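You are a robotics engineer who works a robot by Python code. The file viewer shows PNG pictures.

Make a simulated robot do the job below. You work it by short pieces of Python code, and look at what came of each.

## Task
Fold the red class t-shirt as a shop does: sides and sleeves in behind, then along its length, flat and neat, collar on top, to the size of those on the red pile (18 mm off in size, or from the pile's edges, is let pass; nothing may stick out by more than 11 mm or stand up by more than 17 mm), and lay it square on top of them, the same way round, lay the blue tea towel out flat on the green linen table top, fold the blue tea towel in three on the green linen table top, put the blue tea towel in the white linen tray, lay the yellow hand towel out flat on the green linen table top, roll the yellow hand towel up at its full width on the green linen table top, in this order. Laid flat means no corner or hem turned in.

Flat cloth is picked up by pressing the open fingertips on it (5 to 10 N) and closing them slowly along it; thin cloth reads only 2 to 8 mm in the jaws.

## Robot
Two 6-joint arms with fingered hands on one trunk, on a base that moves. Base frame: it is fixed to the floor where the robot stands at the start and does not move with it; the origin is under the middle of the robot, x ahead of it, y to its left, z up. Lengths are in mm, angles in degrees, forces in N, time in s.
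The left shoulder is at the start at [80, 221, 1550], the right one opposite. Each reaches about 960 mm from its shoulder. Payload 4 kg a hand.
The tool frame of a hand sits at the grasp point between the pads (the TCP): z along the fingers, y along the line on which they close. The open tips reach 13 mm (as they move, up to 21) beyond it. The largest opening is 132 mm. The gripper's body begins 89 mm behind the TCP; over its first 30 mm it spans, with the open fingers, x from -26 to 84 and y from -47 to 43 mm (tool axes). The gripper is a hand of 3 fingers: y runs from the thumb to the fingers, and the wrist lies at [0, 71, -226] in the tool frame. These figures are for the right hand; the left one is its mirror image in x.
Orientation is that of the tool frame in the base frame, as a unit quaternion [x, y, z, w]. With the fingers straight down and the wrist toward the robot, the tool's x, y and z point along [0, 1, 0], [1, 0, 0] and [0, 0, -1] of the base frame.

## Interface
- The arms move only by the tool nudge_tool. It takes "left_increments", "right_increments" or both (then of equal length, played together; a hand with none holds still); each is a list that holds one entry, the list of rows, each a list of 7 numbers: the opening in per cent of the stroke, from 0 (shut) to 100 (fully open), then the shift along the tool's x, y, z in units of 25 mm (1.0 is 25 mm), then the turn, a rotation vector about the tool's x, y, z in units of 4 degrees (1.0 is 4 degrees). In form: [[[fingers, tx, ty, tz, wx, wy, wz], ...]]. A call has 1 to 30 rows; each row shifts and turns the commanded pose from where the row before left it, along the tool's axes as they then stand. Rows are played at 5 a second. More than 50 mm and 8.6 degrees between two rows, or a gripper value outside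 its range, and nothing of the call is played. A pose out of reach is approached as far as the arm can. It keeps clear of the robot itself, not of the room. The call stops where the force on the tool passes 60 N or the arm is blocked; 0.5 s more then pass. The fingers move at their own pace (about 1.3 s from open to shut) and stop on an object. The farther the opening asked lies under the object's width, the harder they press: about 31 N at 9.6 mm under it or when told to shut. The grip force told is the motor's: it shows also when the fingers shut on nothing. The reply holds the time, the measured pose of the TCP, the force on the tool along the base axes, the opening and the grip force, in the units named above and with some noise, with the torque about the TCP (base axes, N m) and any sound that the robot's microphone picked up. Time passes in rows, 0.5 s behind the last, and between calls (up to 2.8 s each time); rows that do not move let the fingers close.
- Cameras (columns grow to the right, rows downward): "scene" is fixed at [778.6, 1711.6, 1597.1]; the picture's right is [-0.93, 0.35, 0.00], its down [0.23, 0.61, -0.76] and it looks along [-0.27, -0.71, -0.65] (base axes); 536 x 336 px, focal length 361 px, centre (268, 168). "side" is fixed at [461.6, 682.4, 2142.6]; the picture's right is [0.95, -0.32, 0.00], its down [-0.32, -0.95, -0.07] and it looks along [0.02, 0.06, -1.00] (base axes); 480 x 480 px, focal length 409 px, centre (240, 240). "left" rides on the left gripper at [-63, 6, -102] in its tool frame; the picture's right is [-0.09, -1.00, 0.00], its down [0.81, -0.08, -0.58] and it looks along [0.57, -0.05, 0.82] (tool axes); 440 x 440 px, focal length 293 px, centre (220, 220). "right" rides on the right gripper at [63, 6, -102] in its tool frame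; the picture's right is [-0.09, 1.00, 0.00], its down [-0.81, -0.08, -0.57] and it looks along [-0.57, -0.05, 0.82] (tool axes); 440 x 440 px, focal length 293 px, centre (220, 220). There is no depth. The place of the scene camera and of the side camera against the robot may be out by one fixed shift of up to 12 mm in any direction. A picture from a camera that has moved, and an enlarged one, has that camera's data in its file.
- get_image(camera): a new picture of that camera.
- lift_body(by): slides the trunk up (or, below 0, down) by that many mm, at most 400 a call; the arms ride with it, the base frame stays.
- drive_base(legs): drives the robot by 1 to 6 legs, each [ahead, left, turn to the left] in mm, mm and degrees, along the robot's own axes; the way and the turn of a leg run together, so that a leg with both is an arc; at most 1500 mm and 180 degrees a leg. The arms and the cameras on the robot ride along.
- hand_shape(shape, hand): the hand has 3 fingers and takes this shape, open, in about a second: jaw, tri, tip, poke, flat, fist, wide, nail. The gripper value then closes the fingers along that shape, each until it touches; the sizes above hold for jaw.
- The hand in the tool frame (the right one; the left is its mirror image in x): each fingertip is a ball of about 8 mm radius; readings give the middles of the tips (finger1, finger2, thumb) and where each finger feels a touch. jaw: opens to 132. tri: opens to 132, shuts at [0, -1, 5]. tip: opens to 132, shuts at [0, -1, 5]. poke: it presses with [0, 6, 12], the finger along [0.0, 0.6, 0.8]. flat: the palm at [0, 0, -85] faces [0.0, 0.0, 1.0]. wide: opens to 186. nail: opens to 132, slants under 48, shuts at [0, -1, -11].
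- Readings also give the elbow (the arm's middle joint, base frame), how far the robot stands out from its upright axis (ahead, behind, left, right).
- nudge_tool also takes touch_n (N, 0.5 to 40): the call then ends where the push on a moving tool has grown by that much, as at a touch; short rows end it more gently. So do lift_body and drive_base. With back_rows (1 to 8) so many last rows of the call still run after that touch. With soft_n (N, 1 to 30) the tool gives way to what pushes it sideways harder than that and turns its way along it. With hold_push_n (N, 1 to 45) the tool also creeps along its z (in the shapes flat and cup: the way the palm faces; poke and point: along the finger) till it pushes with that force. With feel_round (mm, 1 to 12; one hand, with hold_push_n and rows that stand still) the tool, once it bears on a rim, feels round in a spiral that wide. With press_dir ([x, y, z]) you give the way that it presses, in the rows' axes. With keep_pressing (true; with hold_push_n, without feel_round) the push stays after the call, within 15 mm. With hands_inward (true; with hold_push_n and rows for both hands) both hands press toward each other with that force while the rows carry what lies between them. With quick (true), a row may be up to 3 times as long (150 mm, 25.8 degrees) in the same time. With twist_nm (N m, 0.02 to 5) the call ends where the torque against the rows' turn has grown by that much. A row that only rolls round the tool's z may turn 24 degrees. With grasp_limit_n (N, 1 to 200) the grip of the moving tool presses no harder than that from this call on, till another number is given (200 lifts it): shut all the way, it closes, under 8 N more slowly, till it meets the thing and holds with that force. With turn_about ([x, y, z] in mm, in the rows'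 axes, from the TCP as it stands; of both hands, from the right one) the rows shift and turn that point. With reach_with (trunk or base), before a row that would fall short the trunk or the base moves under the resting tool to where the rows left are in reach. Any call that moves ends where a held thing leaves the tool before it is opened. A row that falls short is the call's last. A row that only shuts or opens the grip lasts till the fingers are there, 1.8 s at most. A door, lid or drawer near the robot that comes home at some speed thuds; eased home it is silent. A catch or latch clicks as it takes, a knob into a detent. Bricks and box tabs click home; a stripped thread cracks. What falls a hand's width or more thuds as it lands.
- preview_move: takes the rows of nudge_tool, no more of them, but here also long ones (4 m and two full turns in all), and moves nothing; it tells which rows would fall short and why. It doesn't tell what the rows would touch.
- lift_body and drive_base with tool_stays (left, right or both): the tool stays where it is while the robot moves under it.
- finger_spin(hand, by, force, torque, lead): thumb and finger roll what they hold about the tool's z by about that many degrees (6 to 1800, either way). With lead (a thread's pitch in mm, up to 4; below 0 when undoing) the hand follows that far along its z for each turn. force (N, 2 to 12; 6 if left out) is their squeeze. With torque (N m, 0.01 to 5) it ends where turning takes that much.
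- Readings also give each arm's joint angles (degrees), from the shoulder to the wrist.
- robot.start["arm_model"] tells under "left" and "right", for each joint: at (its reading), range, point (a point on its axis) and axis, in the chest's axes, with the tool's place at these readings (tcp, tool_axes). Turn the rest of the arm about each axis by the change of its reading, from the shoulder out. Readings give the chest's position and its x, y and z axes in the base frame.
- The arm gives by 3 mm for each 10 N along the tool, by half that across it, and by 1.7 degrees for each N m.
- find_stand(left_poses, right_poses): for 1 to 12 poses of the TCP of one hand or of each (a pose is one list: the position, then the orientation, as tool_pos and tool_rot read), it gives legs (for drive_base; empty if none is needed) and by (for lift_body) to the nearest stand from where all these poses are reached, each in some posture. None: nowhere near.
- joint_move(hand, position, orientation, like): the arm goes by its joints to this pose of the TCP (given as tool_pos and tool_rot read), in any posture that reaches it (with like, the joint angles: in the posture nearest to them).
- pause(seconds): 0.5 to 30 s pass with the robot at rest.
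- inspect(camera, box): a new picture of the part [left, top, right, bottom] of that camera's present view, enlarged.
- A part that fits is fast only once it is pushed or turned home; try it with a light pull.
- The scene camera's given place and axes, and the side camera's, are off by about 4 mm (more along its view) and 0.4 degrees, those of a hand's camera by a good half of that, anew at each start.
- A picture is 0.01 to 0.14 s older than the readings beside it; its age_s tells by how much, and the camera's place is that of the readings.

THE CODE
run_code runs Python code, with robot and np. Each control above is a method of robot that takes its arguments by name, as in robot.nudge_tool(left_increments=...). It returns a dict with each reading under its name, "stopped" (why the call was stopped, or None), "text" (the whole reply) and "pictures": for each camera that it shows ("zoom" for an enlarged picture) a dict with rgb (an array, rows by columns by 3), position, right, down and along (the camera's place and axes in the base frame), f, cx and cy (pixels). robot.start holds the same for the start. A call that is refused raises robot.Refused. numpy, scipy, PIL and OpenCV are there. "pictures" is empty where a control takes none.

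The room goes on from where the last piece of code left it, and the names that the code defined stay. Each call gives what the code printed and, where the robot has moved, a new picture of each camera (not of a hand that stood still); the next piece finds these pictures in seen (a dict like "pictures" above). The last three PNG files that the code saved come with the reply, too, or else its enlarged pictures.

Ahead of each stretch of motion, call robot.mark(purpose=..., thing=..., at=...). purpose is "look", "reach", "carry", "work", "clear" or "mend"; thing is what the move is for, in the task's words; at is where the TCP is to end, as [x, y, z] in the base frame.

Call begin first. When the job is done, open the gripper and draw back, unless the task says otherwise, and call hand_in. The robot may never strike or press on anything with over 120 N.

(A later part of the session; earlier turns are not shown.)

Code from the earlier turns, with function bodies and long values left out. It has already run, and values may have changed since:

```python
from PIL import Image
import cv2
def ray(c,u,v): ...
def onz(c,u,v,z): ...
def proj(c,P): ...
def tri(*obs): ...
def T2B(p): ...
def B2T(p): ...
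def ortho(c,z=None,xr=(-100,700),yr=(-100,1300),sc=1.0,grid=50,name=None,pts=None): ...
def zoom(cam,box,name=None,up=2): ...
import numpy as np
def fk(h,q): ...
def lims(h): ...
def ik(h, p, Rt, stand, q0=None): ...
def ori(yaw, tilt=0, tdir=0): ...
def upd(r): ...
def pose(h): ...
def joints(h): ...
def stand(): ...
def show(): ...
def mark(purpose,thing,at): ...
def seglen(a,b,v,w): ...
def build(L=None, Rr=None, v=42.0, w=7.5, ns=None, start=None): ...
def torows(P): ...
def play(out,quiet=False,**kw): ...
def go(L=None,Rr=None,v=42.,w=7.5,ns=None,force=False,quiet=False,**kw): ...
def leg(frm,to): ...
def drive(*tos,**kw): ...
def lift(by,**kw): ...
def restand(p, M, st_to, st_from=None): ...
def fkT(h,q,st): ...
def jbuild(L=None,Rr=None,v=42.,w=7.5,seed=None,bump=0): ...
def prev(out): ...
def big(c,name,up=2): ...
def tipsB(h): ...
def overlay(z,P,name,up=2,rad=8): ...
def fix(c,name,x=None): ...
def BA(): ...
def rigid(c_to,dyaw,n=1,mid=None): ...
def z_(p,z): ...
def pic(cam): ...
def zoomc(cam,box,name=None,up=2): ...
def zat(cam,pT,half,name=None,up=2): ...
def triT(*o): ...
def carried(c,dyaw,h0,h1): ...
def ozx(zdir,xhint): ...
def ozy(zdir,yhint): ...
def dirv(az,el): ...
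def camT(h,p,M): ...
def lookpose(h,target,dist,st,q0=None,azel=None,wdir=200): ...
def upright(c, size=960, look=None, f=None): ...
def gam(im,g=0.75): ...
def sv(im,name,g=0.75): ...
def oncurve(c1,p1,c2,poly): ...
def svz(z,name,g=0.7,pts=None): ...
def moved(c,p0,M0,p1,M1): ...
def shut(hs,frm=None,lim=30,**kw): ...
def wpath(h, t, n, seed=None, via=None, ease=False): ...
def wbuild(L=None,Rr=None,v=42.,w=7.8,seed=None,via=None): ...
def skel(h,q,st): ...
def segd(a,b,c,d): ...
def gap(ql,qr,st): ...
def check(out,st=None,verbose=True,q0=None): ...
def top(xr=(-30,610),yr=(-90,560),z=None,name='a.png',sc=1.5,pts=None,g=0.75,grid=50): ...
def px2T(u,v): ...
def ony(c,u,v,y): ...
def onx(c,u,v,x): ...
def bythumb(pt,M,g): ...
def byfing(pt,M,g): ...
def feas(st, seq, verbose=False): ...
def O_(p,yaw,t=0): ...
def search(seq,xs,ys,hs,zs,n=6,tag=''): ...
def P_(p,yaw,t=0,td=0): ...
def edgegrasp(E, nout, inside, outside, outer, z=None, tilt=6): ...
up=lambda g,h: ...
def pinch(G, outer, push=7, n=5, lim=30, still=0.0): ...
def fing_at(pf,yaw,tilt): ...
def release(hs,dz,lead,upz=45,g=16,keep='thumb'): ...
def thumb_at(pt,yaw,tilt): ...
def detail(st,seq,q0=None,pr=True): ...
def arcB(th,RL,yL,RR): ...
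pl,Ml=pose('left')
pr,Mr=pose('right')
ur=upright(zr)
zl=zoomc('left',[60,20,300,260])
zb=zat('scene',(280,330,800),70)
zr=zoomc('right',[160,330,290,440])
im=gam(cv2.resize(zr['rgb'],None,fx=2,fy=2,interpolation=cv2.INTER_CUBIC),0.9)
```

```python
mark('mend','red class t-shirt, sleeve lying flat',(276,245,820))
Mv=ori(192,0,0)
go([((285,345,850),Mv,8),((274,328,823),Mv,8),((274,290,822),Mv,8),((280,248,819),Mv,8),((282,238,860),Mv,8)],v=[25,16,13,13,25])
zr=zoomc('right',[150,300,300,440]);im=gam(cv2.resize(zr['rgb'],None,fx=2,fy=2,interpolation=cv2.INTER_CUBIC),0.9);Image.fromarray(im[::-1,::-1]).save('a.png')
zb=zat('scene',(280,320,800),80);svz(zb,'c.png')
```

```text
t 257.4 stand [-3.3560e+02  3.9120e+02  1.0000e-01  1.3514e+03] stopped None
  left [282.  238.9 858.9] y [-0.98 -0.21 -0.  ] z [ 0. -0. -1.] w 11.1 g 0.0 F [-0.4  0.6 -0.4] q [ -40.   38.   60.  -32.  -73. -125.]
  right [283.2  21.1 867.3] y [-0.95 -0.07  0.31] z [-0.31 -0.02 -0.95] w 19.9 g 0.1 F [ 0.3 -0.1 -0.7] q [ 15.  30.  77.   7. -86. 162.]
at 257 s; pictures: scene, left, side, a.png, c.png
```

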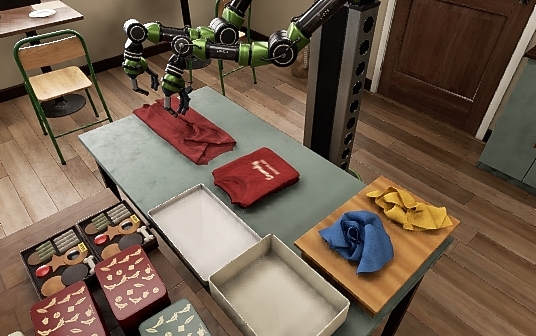

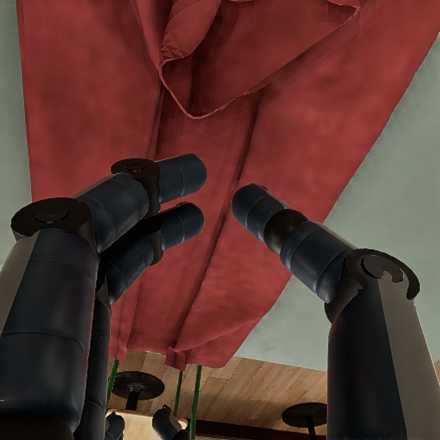

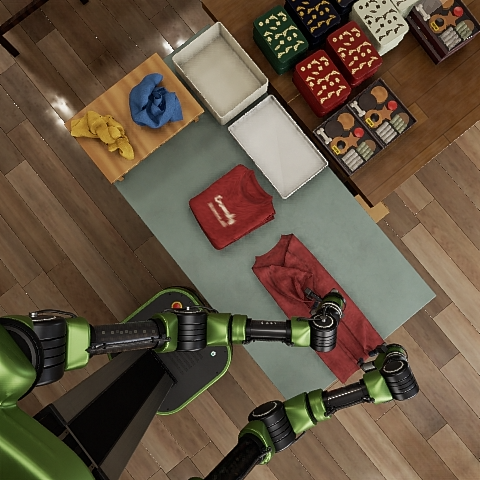

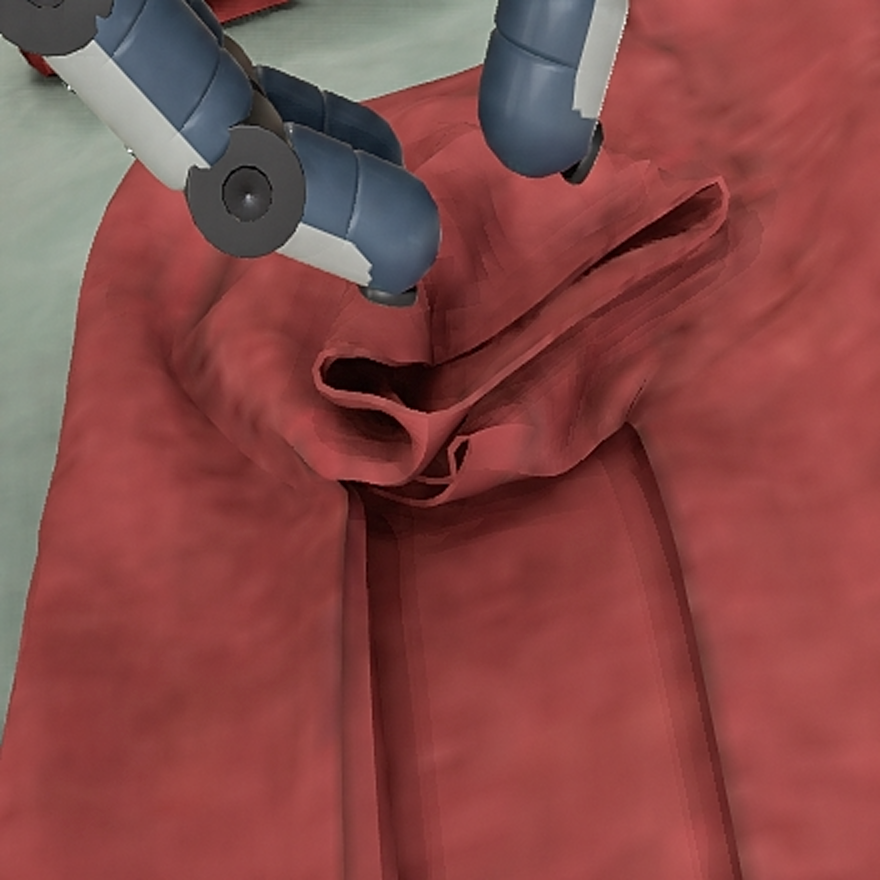

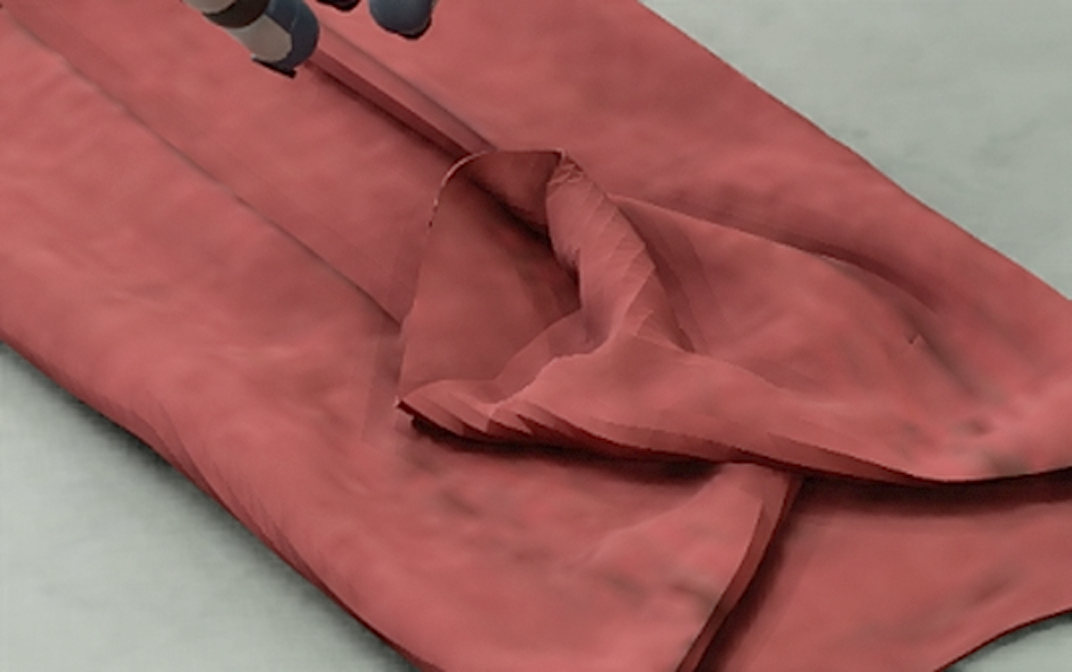

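```python
top(xr=(160,380),yr=(240,500),sc=3.6,name='b.png',grid=20,z=800)
zl=zoomc('left',[130,0,380,200]);svz(zl,'a.png',0.6)
print(triT((zb,400,405),(zr,880-722,880-185)),triT((zb,562,152),(zr,880-318,880-365)),triT((zb,470,158),(zr,880-430,880-412)))
```

```text
(array([321.1, 320.9, 801.7]), [0.5, 0.5]) (array([244.6, 275.3, 816.2]), [0.4, 0.4]) (array([262.3, 257.6, 811.9]), [1.6, 1.6])
at 257 s; pictures: b.png, a.png
```

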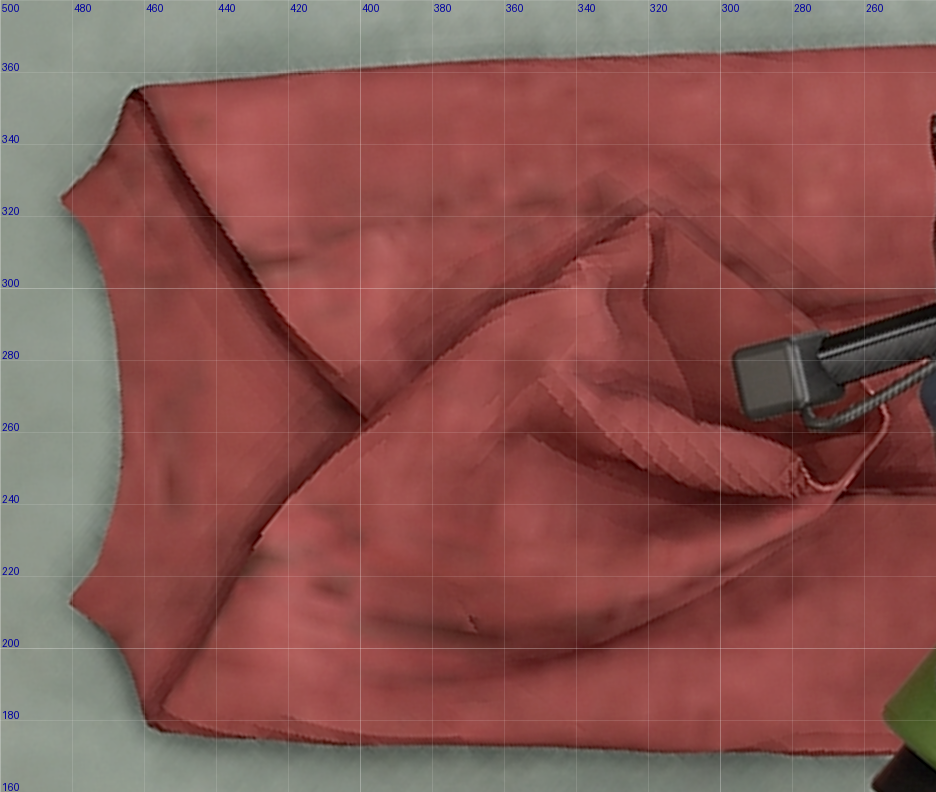

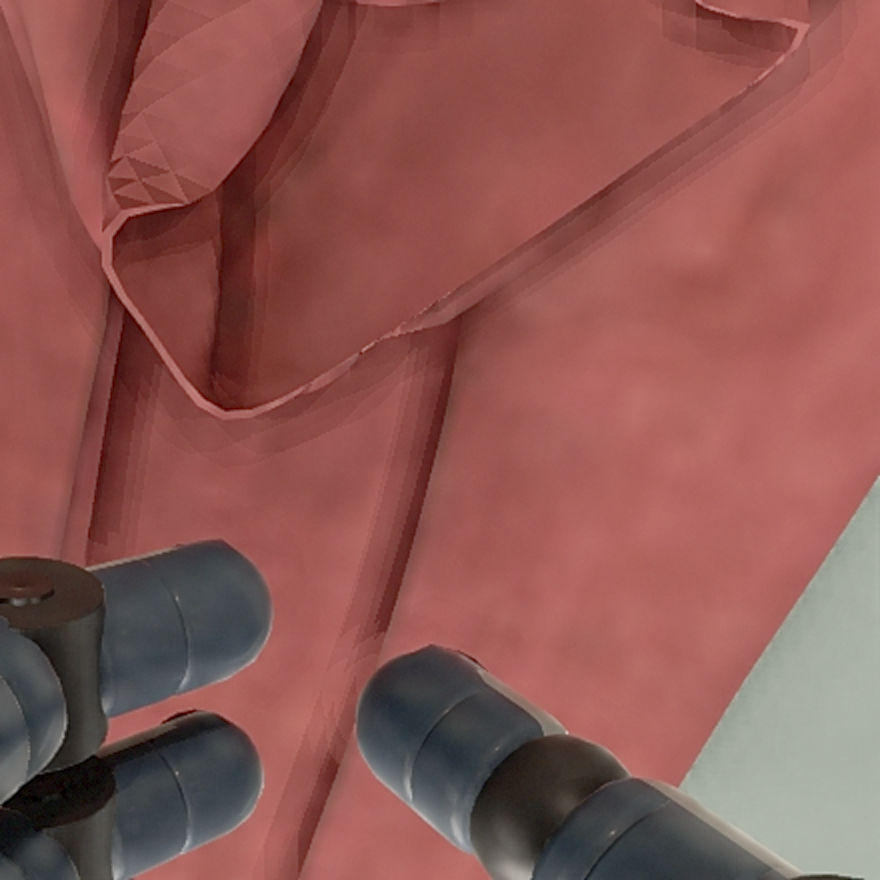

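```python
print('armpit A',triT((zb,402,322),(zr,880-632,880-425),(zl,460,318)))
mark('mend','red class t-shirt, sleeve lying flat',(333,335,812))
Mg=ori(210,0,0);n_=dirv(30,0);c_=np.array([311,331,807.])-n_*5
go([(c_+[-8,-25,50],Mg,15),(c_+[0,0,22],Mg,15),(c_,Mg,15)],v=[30,20,11],quiet=True)
go([(c_-n_*4,None,7),(c_-n_*6,None,0),(None,None,0)],ns=[2,2,3],grasp_limit_n=10)
cl=pic('left');svz(cl,'a.png',0.6);svz(zat('scene',(290,320,800),80),'c.png')
```

```text
armpit A (array([295.2, 273.7, 788.1]), [0.6, 0.6, 0.5])
t 261.7 stand [-3.3560e+02  3.9120e+02  1.0000e-01  1.3514e+03] stopped None
  left [301.8 327.2 807.5] y [-0.87 -0.5   0.  ] z [-0.  0. -1.] w 2.8 g 10.0 F [0.2 0.  0.6] q [ -33.   35.   57.  -36.  -74. -112.]
  right [283.3  21.2 867.4] y [-0.95 -0.07  0.31] z [-0.31 -0.02 -0.95] w 19.9 g 0.0 F [ 0.2 -0.7  0.2] q [ 15.  30.  77.   7. -86. 162.]
at 262 s; pictures: scene, left, side, a.png, c.png
```

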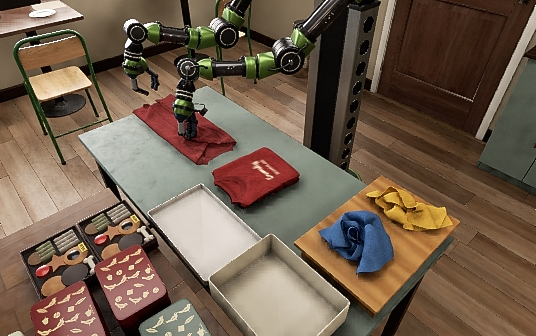

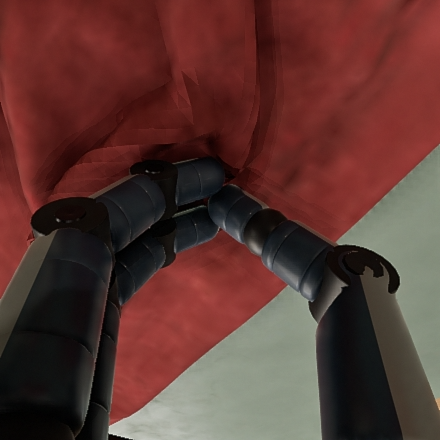

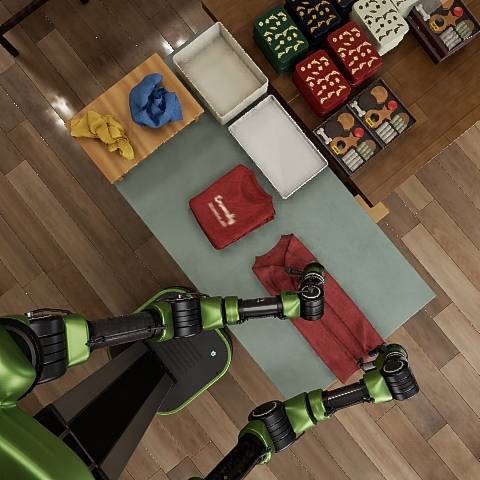

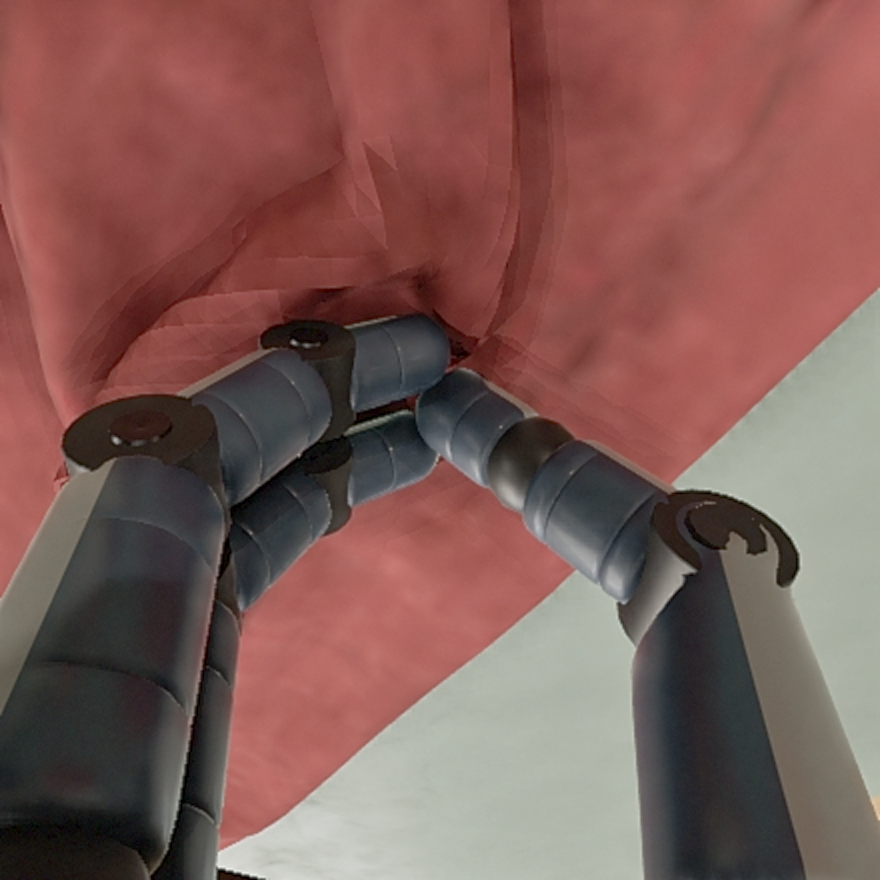

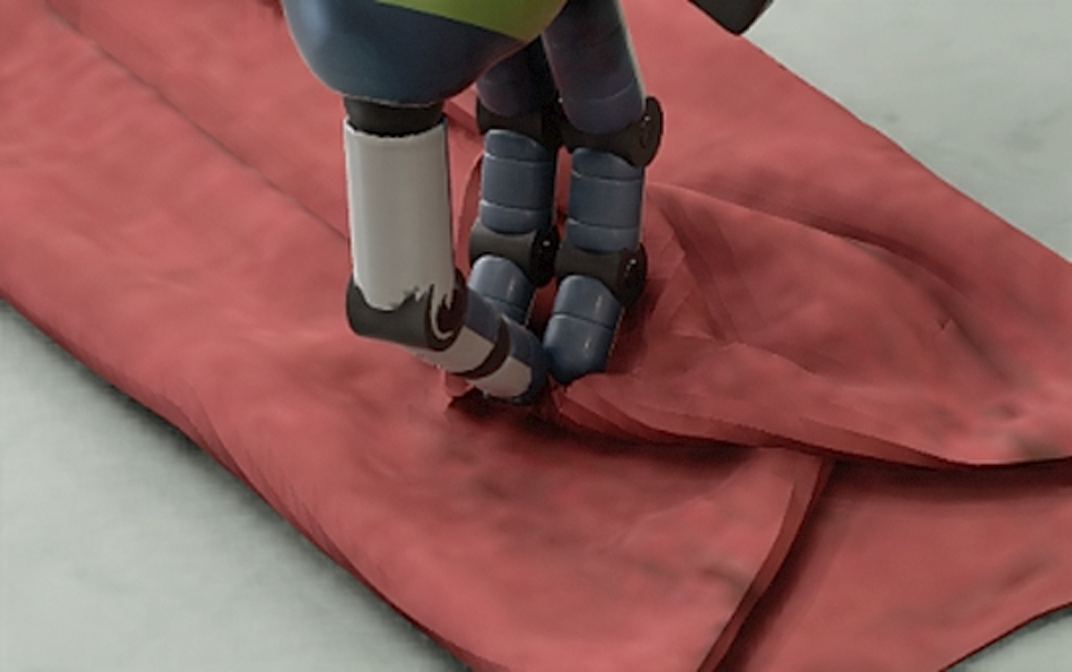

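```python
go([((312,333,818),),((327,340,814),)],v=9)
svz(zat('scene',(290,320,800),80),'c.png')
zr=zoomc('right',[150,300,300,440]);im=gam(cv2.resize(zr['rgb'],None,fx=2,fy=2,interpolation=cv2.INTER_CUBIC),0.9);Image.fromarray(im[::-1,::-1]).save('a.png')
top(xr=(160,380),yr=(240,500),sc=3.6,name='b.png',grid=20,z=790)
```

```text
t 263.0 stand [-3.3560e+02  3.9120e+02  1.0000e-01  1.3514e+03] stopped None
  left [325.1 340.6 815.1] y [-0.87 -0.5   0.  ] z [-0.  0. -1.] w 2.8 g 10.0 F [-0.1  0.1 -1.2] q [ -30.   38.   53.  -36.  -72. -114.]
  right [283.5  21.2 867.3] y [-0.95 -0.07  0.31] z [-0.31 -0.02 -0.95] w 19.9 g 0.1 F [ 0.   0.4 -1. ] q [ 15.  30.  77.   7. -86. 162.]
at 263 s; pictures: scene, left, side, c.png, a.png, b.png
```

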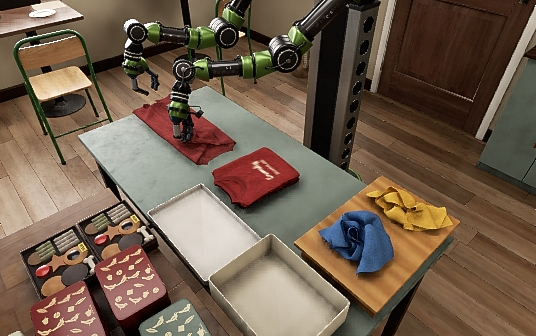

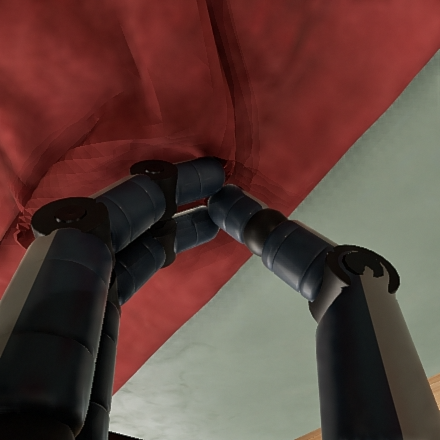

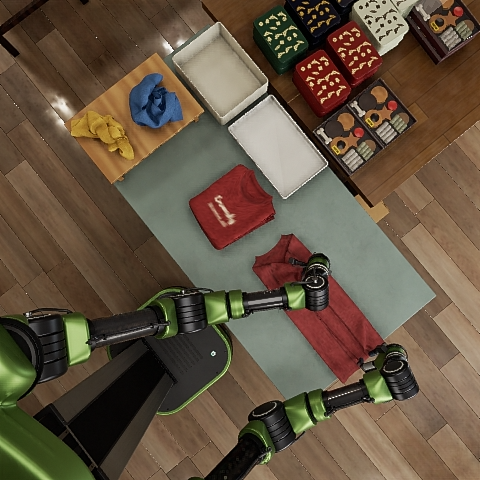

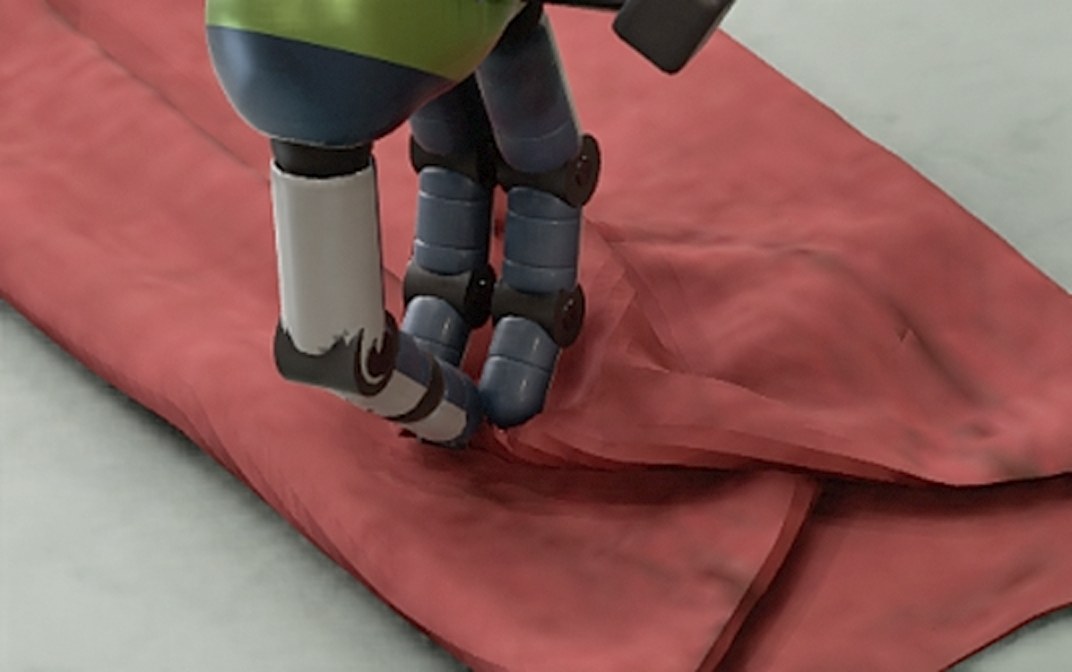

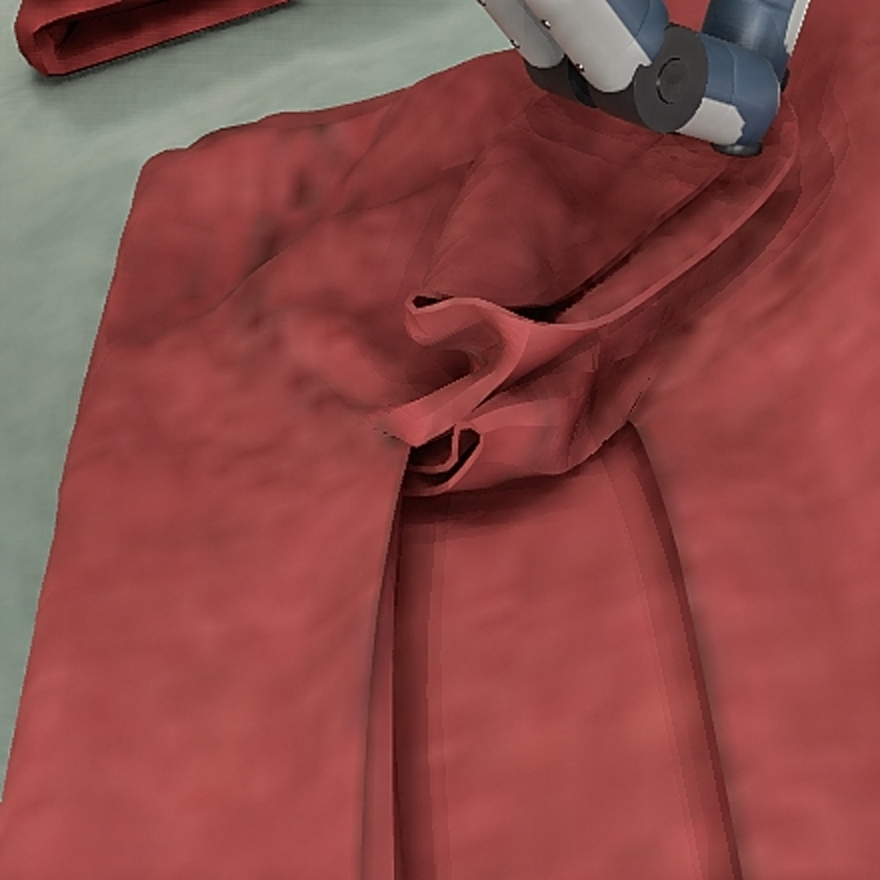

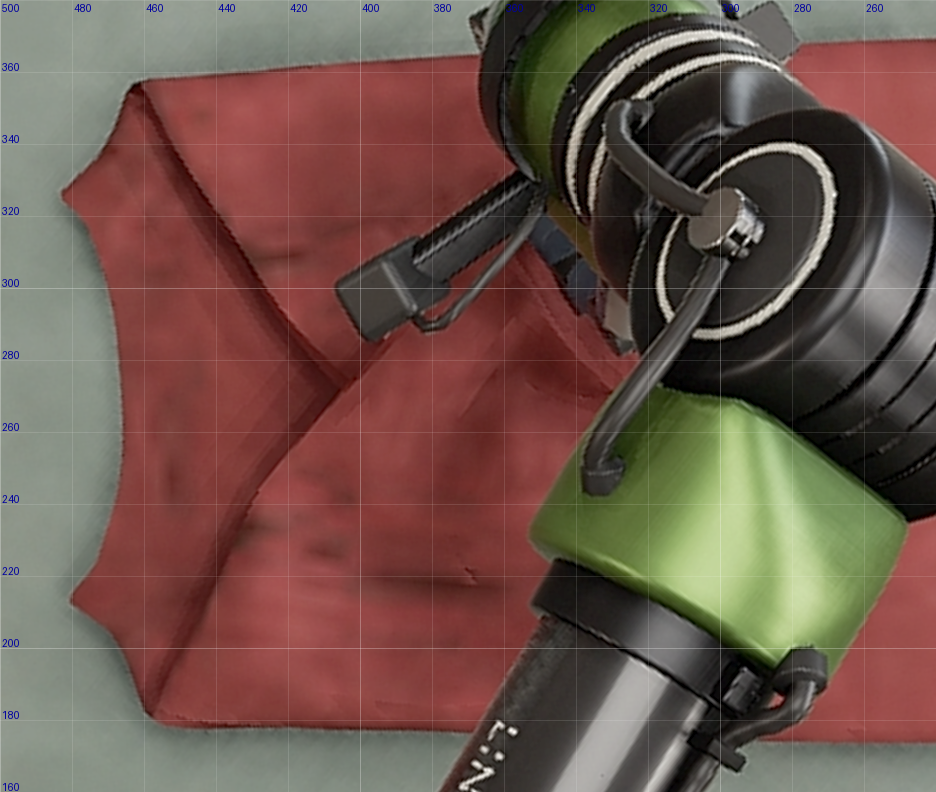

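```python
p,M=pose('left')
go([(p+[-2,-1,-6],None,0),(p+[-2,-1,-6],None,12),(None,None,12),(p+[-2,-1,25],None,12)],ns=[1,3,1,0],v=20,quiet=True)
mark('work','red class t-shirt, pat flat',(266,282,800))
def pat(W,push=12,hold=4,upz=0):
    # W: hand -> (x,y,z near touch,M,grip); straight down, press, stay a moment
    kw={('L' if h=='left' else 'Rr'):[((w[0],w[1],w[2]+30),w[3],w[4]),((w[0],w[1],w[2]),w[3],w[4])] for h,w in W.items()}
    go(**kw,v=[30,15],quiet=True)
    r=upd(robot.nudge_tool(**{h+'_increments':[[[W[h][4],0,0,0,0,0,0]]*hold] for h in W},hold_push_n=push));show();return r
pat({'left':(266,282,806,ori(195,0,0),5),'right':(308,22,802,ori(180,0,0),5)})
pl,Ml=pose('left');pr,Mr=pose('right')
go([(pl+[0,0,45],)],[(pr+[-20,0,65],ori(184,18,184))],v=25,quiet=True)
svz(zat('scene',(290,250,800),130),'c.png')
zr=zoomc('right',[150,300,300,440]);im=gam(cv2.resize(zr['rgb'],None,fx=2,fy=2,interpolation=cv2.INTER_CUBIC),0.9);Image.fromarray(im[::-1,::-1]).save('a.png')
```

```text
t 268.9 stand [-3.3570e+02  3.9120e+02  1.0000e-01  1.3503e+03] stopped None
  left [265.5 279.9 795.9] y [-0.97 -0.26 -0.01] z [ 0.01 -0.   -1.  ] w 4.4 g 0.0 F [-3.1 -0.1 17.2] q [ -38.   32.   60.  -34.  -68. -121.]
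  right [307.4  22.9 796.9] y [-1.   -0.   -0.01] z [ 0.01 -0.01 -1.  ] w 7.3 g 0.2 F [0.4 0.2 9.4] q [ 16.  21.  77.  12. -59. 161.]
at 271 s; pictures: scene, right, left, side, c.png, a.png
```

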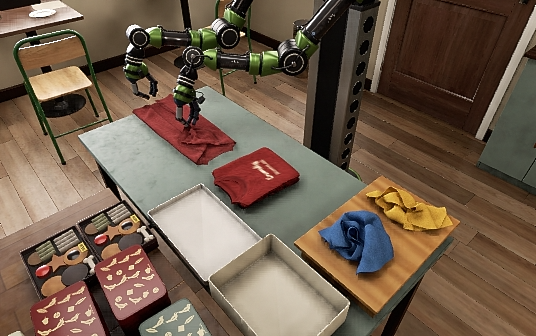

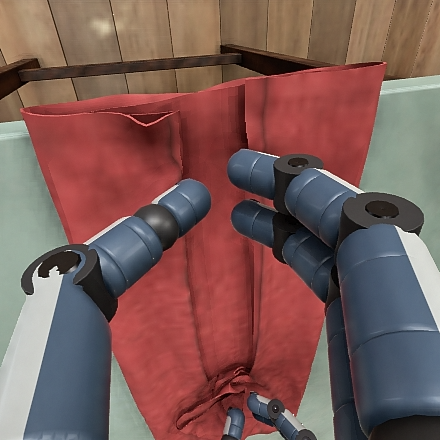

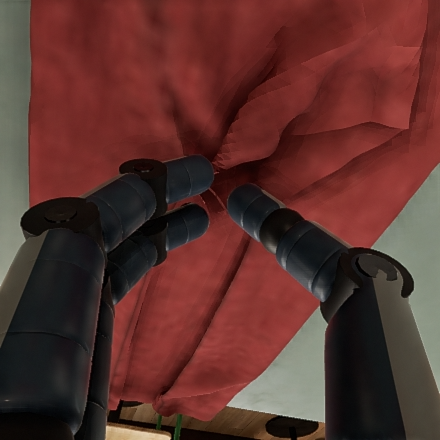

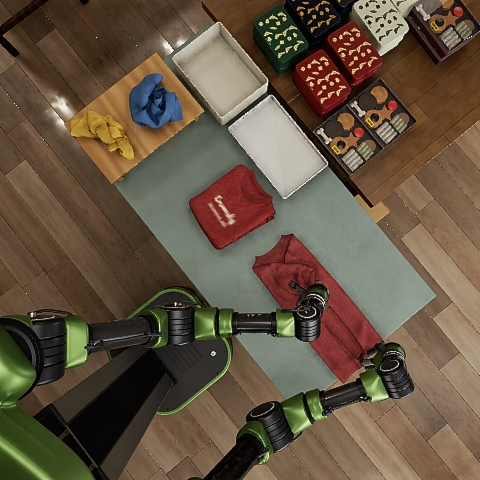

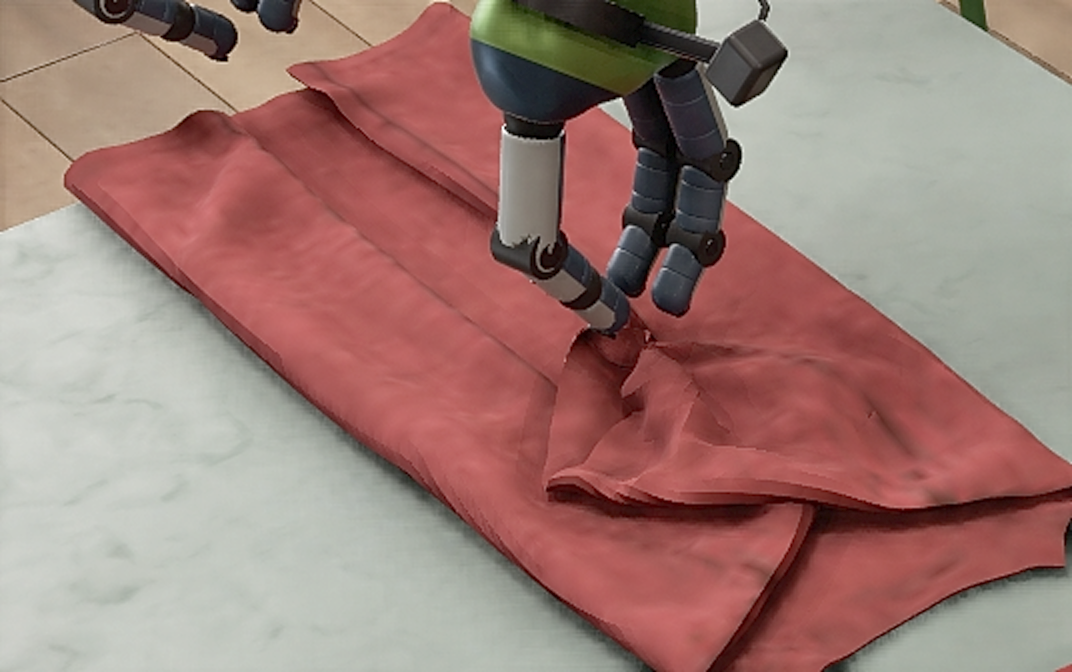

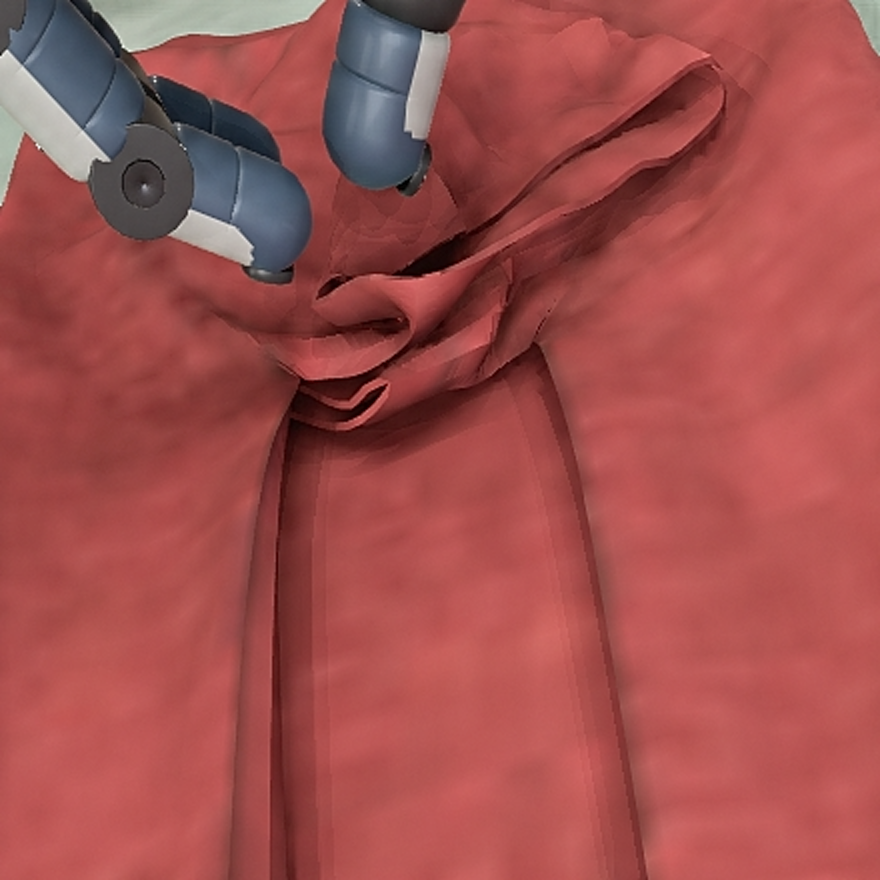

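```python
zl=zoomc('left',[150,10,430,240]);svz(zl,'a.png',0.6)
zb=zat('scene',(275,300,800),60);svz(zb,'c.png')
```

```text
at 271 s; pictures: a.png, c.png
```

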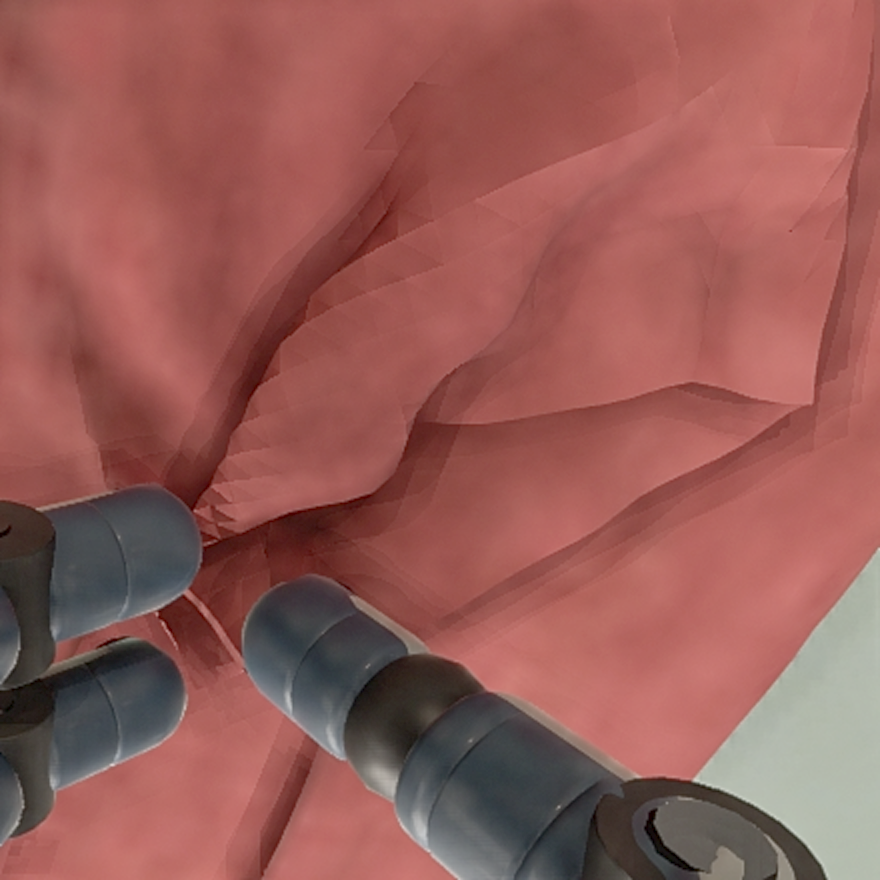

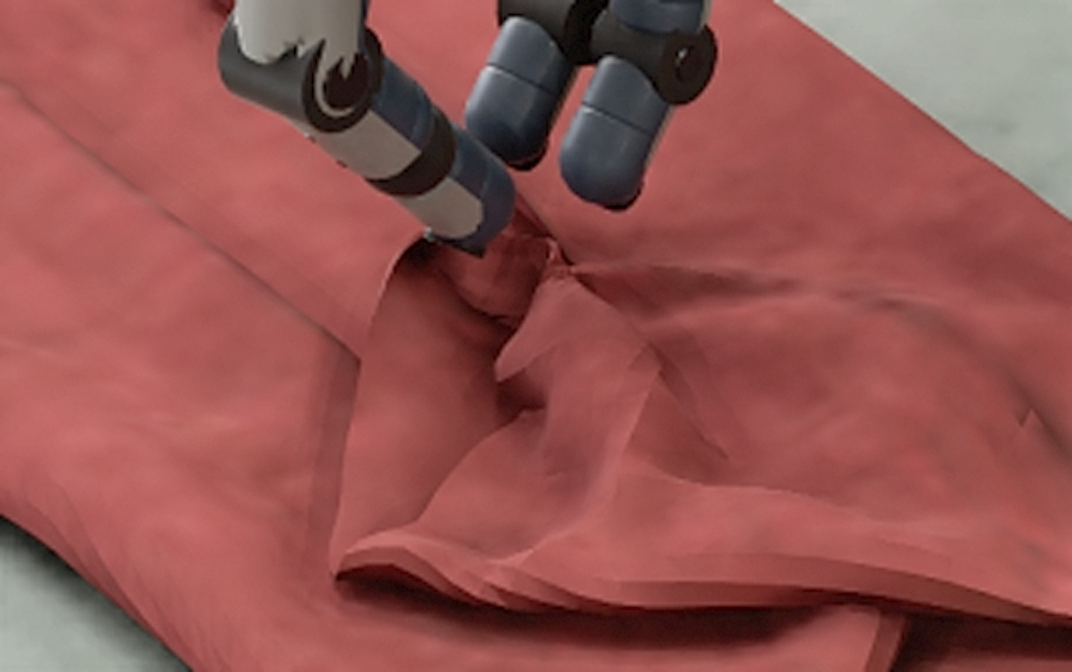

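```python
print('corner',triT((zl,205,515),(zb,562,272),(zr,880-322,880-288)))
print('pleat',triT((zl,400,465),(zb,498,378)),triT((zl,330,285),(zb,650,345)))
print('tip',triT((zl,815,403),(zb,337,575),(zr,880-715,880-62)))
print('rim',triT((zb,420,240),(zr,880-420,880-278)), triT((zl,690,385),(zb,400,535)))
```

```text
corner (array([261.7, 285.4, 803.1]), [0.6, 0.8, 1.3])
pleat (array([287.1, 301.7, 799.5]), [0.3, 0.3]) (array([266. , 321.7, 807.1]), [0.2, 0.2])
tip (array([337.9, 331.5, 799.5]), [1.2, 1.6, 1.5])
rim (array([279.9, 267.2, 808.4]), [0.0, 0.0]) (array([322.6, 325.9, 795.5]), [0.0, 0.0])
at 271 s; pictures: none, as the robot has not moved
```

```python
cr=pic('right');ortho(cr,z=784,xr=(140,400),yr=(-50,120),sc=4,name='a.png',grid=20)
svz(zoomc('right',[0,40,440,200]),'b.png',0.8)
def T_(p,yaw,t,td): return (np.array(p,float),ori(yaw,t,td))
seq=[(T_((338,0,795),90,10,90),T_((203,-3,795),-90,10,90)),(T_((338,120,920),90,0,0),T_((203,120,920),-90,0,0)),(T_((338,232,1020),90,10,-90),T_((203,232,1020),-90,5,-90)),(T_((338,450,815),90,25,-90),T_((203,450,815),-90,16,-90)),
     (T_((346,455,797),68,6,-112),T_((193,450,797),-72,6,-72))]
q0={'left':np.array([-30,30,60,30,-70,110.]),'right':np.array([0,20,80,40,-80,90.])}
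res=[]
for bx,by in [(-285,100),(-285,170),(-285,240),(-285,310),(-200,385)]:
    for hd in (0,-12):
        for cz in (1250,1300,1350,1400):
            res.append((detail((bx-(25 if hd else 0),by,hd,cz),seq,q0,pr=False),bx,by,hd,cz))
res.sort(key=lambda r:(round(r[0][0]/3),-min(r[0][1],20)-min(r[0][2],60)/3))
for r_ in res[:6]: print(r_)
b=res[0];detail(b[1:],seq,q0)
```

```text
((1.9, 2, -17), -285, 170, 0, 1350)
((10.2, 2, -11), -285, 240, -12, 1350)
((16.2, 0, -23), -285, 240, -12, 1300)
((14.9, 0, -30), -285, 170, 0, 1300)
((14.1, 0, -38), -285, 100, 0, 1300)
((19.0, 9, -17), -285, 170, 0, 1400)
[('l', 1.9, [-33, 58, 12, 30, -56, 109]), ('r', 0.0, [8, 4, 96, 51, -103, 93])] -6
[('l', 0.0, [-20, 34, 76, 37, -93, 118]), ('r', 0.0, [-14, 11, 112, 41, -107, 122])] -5
[('l', 0.0, [-5, 34, 91, 54, -109, 121]), ('r', 0.0, [-30, 27, 109, 33, -113, 139])] -3
[('l', 0.0, [22, 36, 47, 61, -107, 74]), ('r', 0.0, [-51, 49, 33, 17, -64, 136])] -11
[('l', 0.0, [15, 39, 45, 38, -111, 59]), ('r', 0.0, [-48, 42, 43, 31, -69, 113])] -17
at 271 s; pictures: a.png, b.png
```

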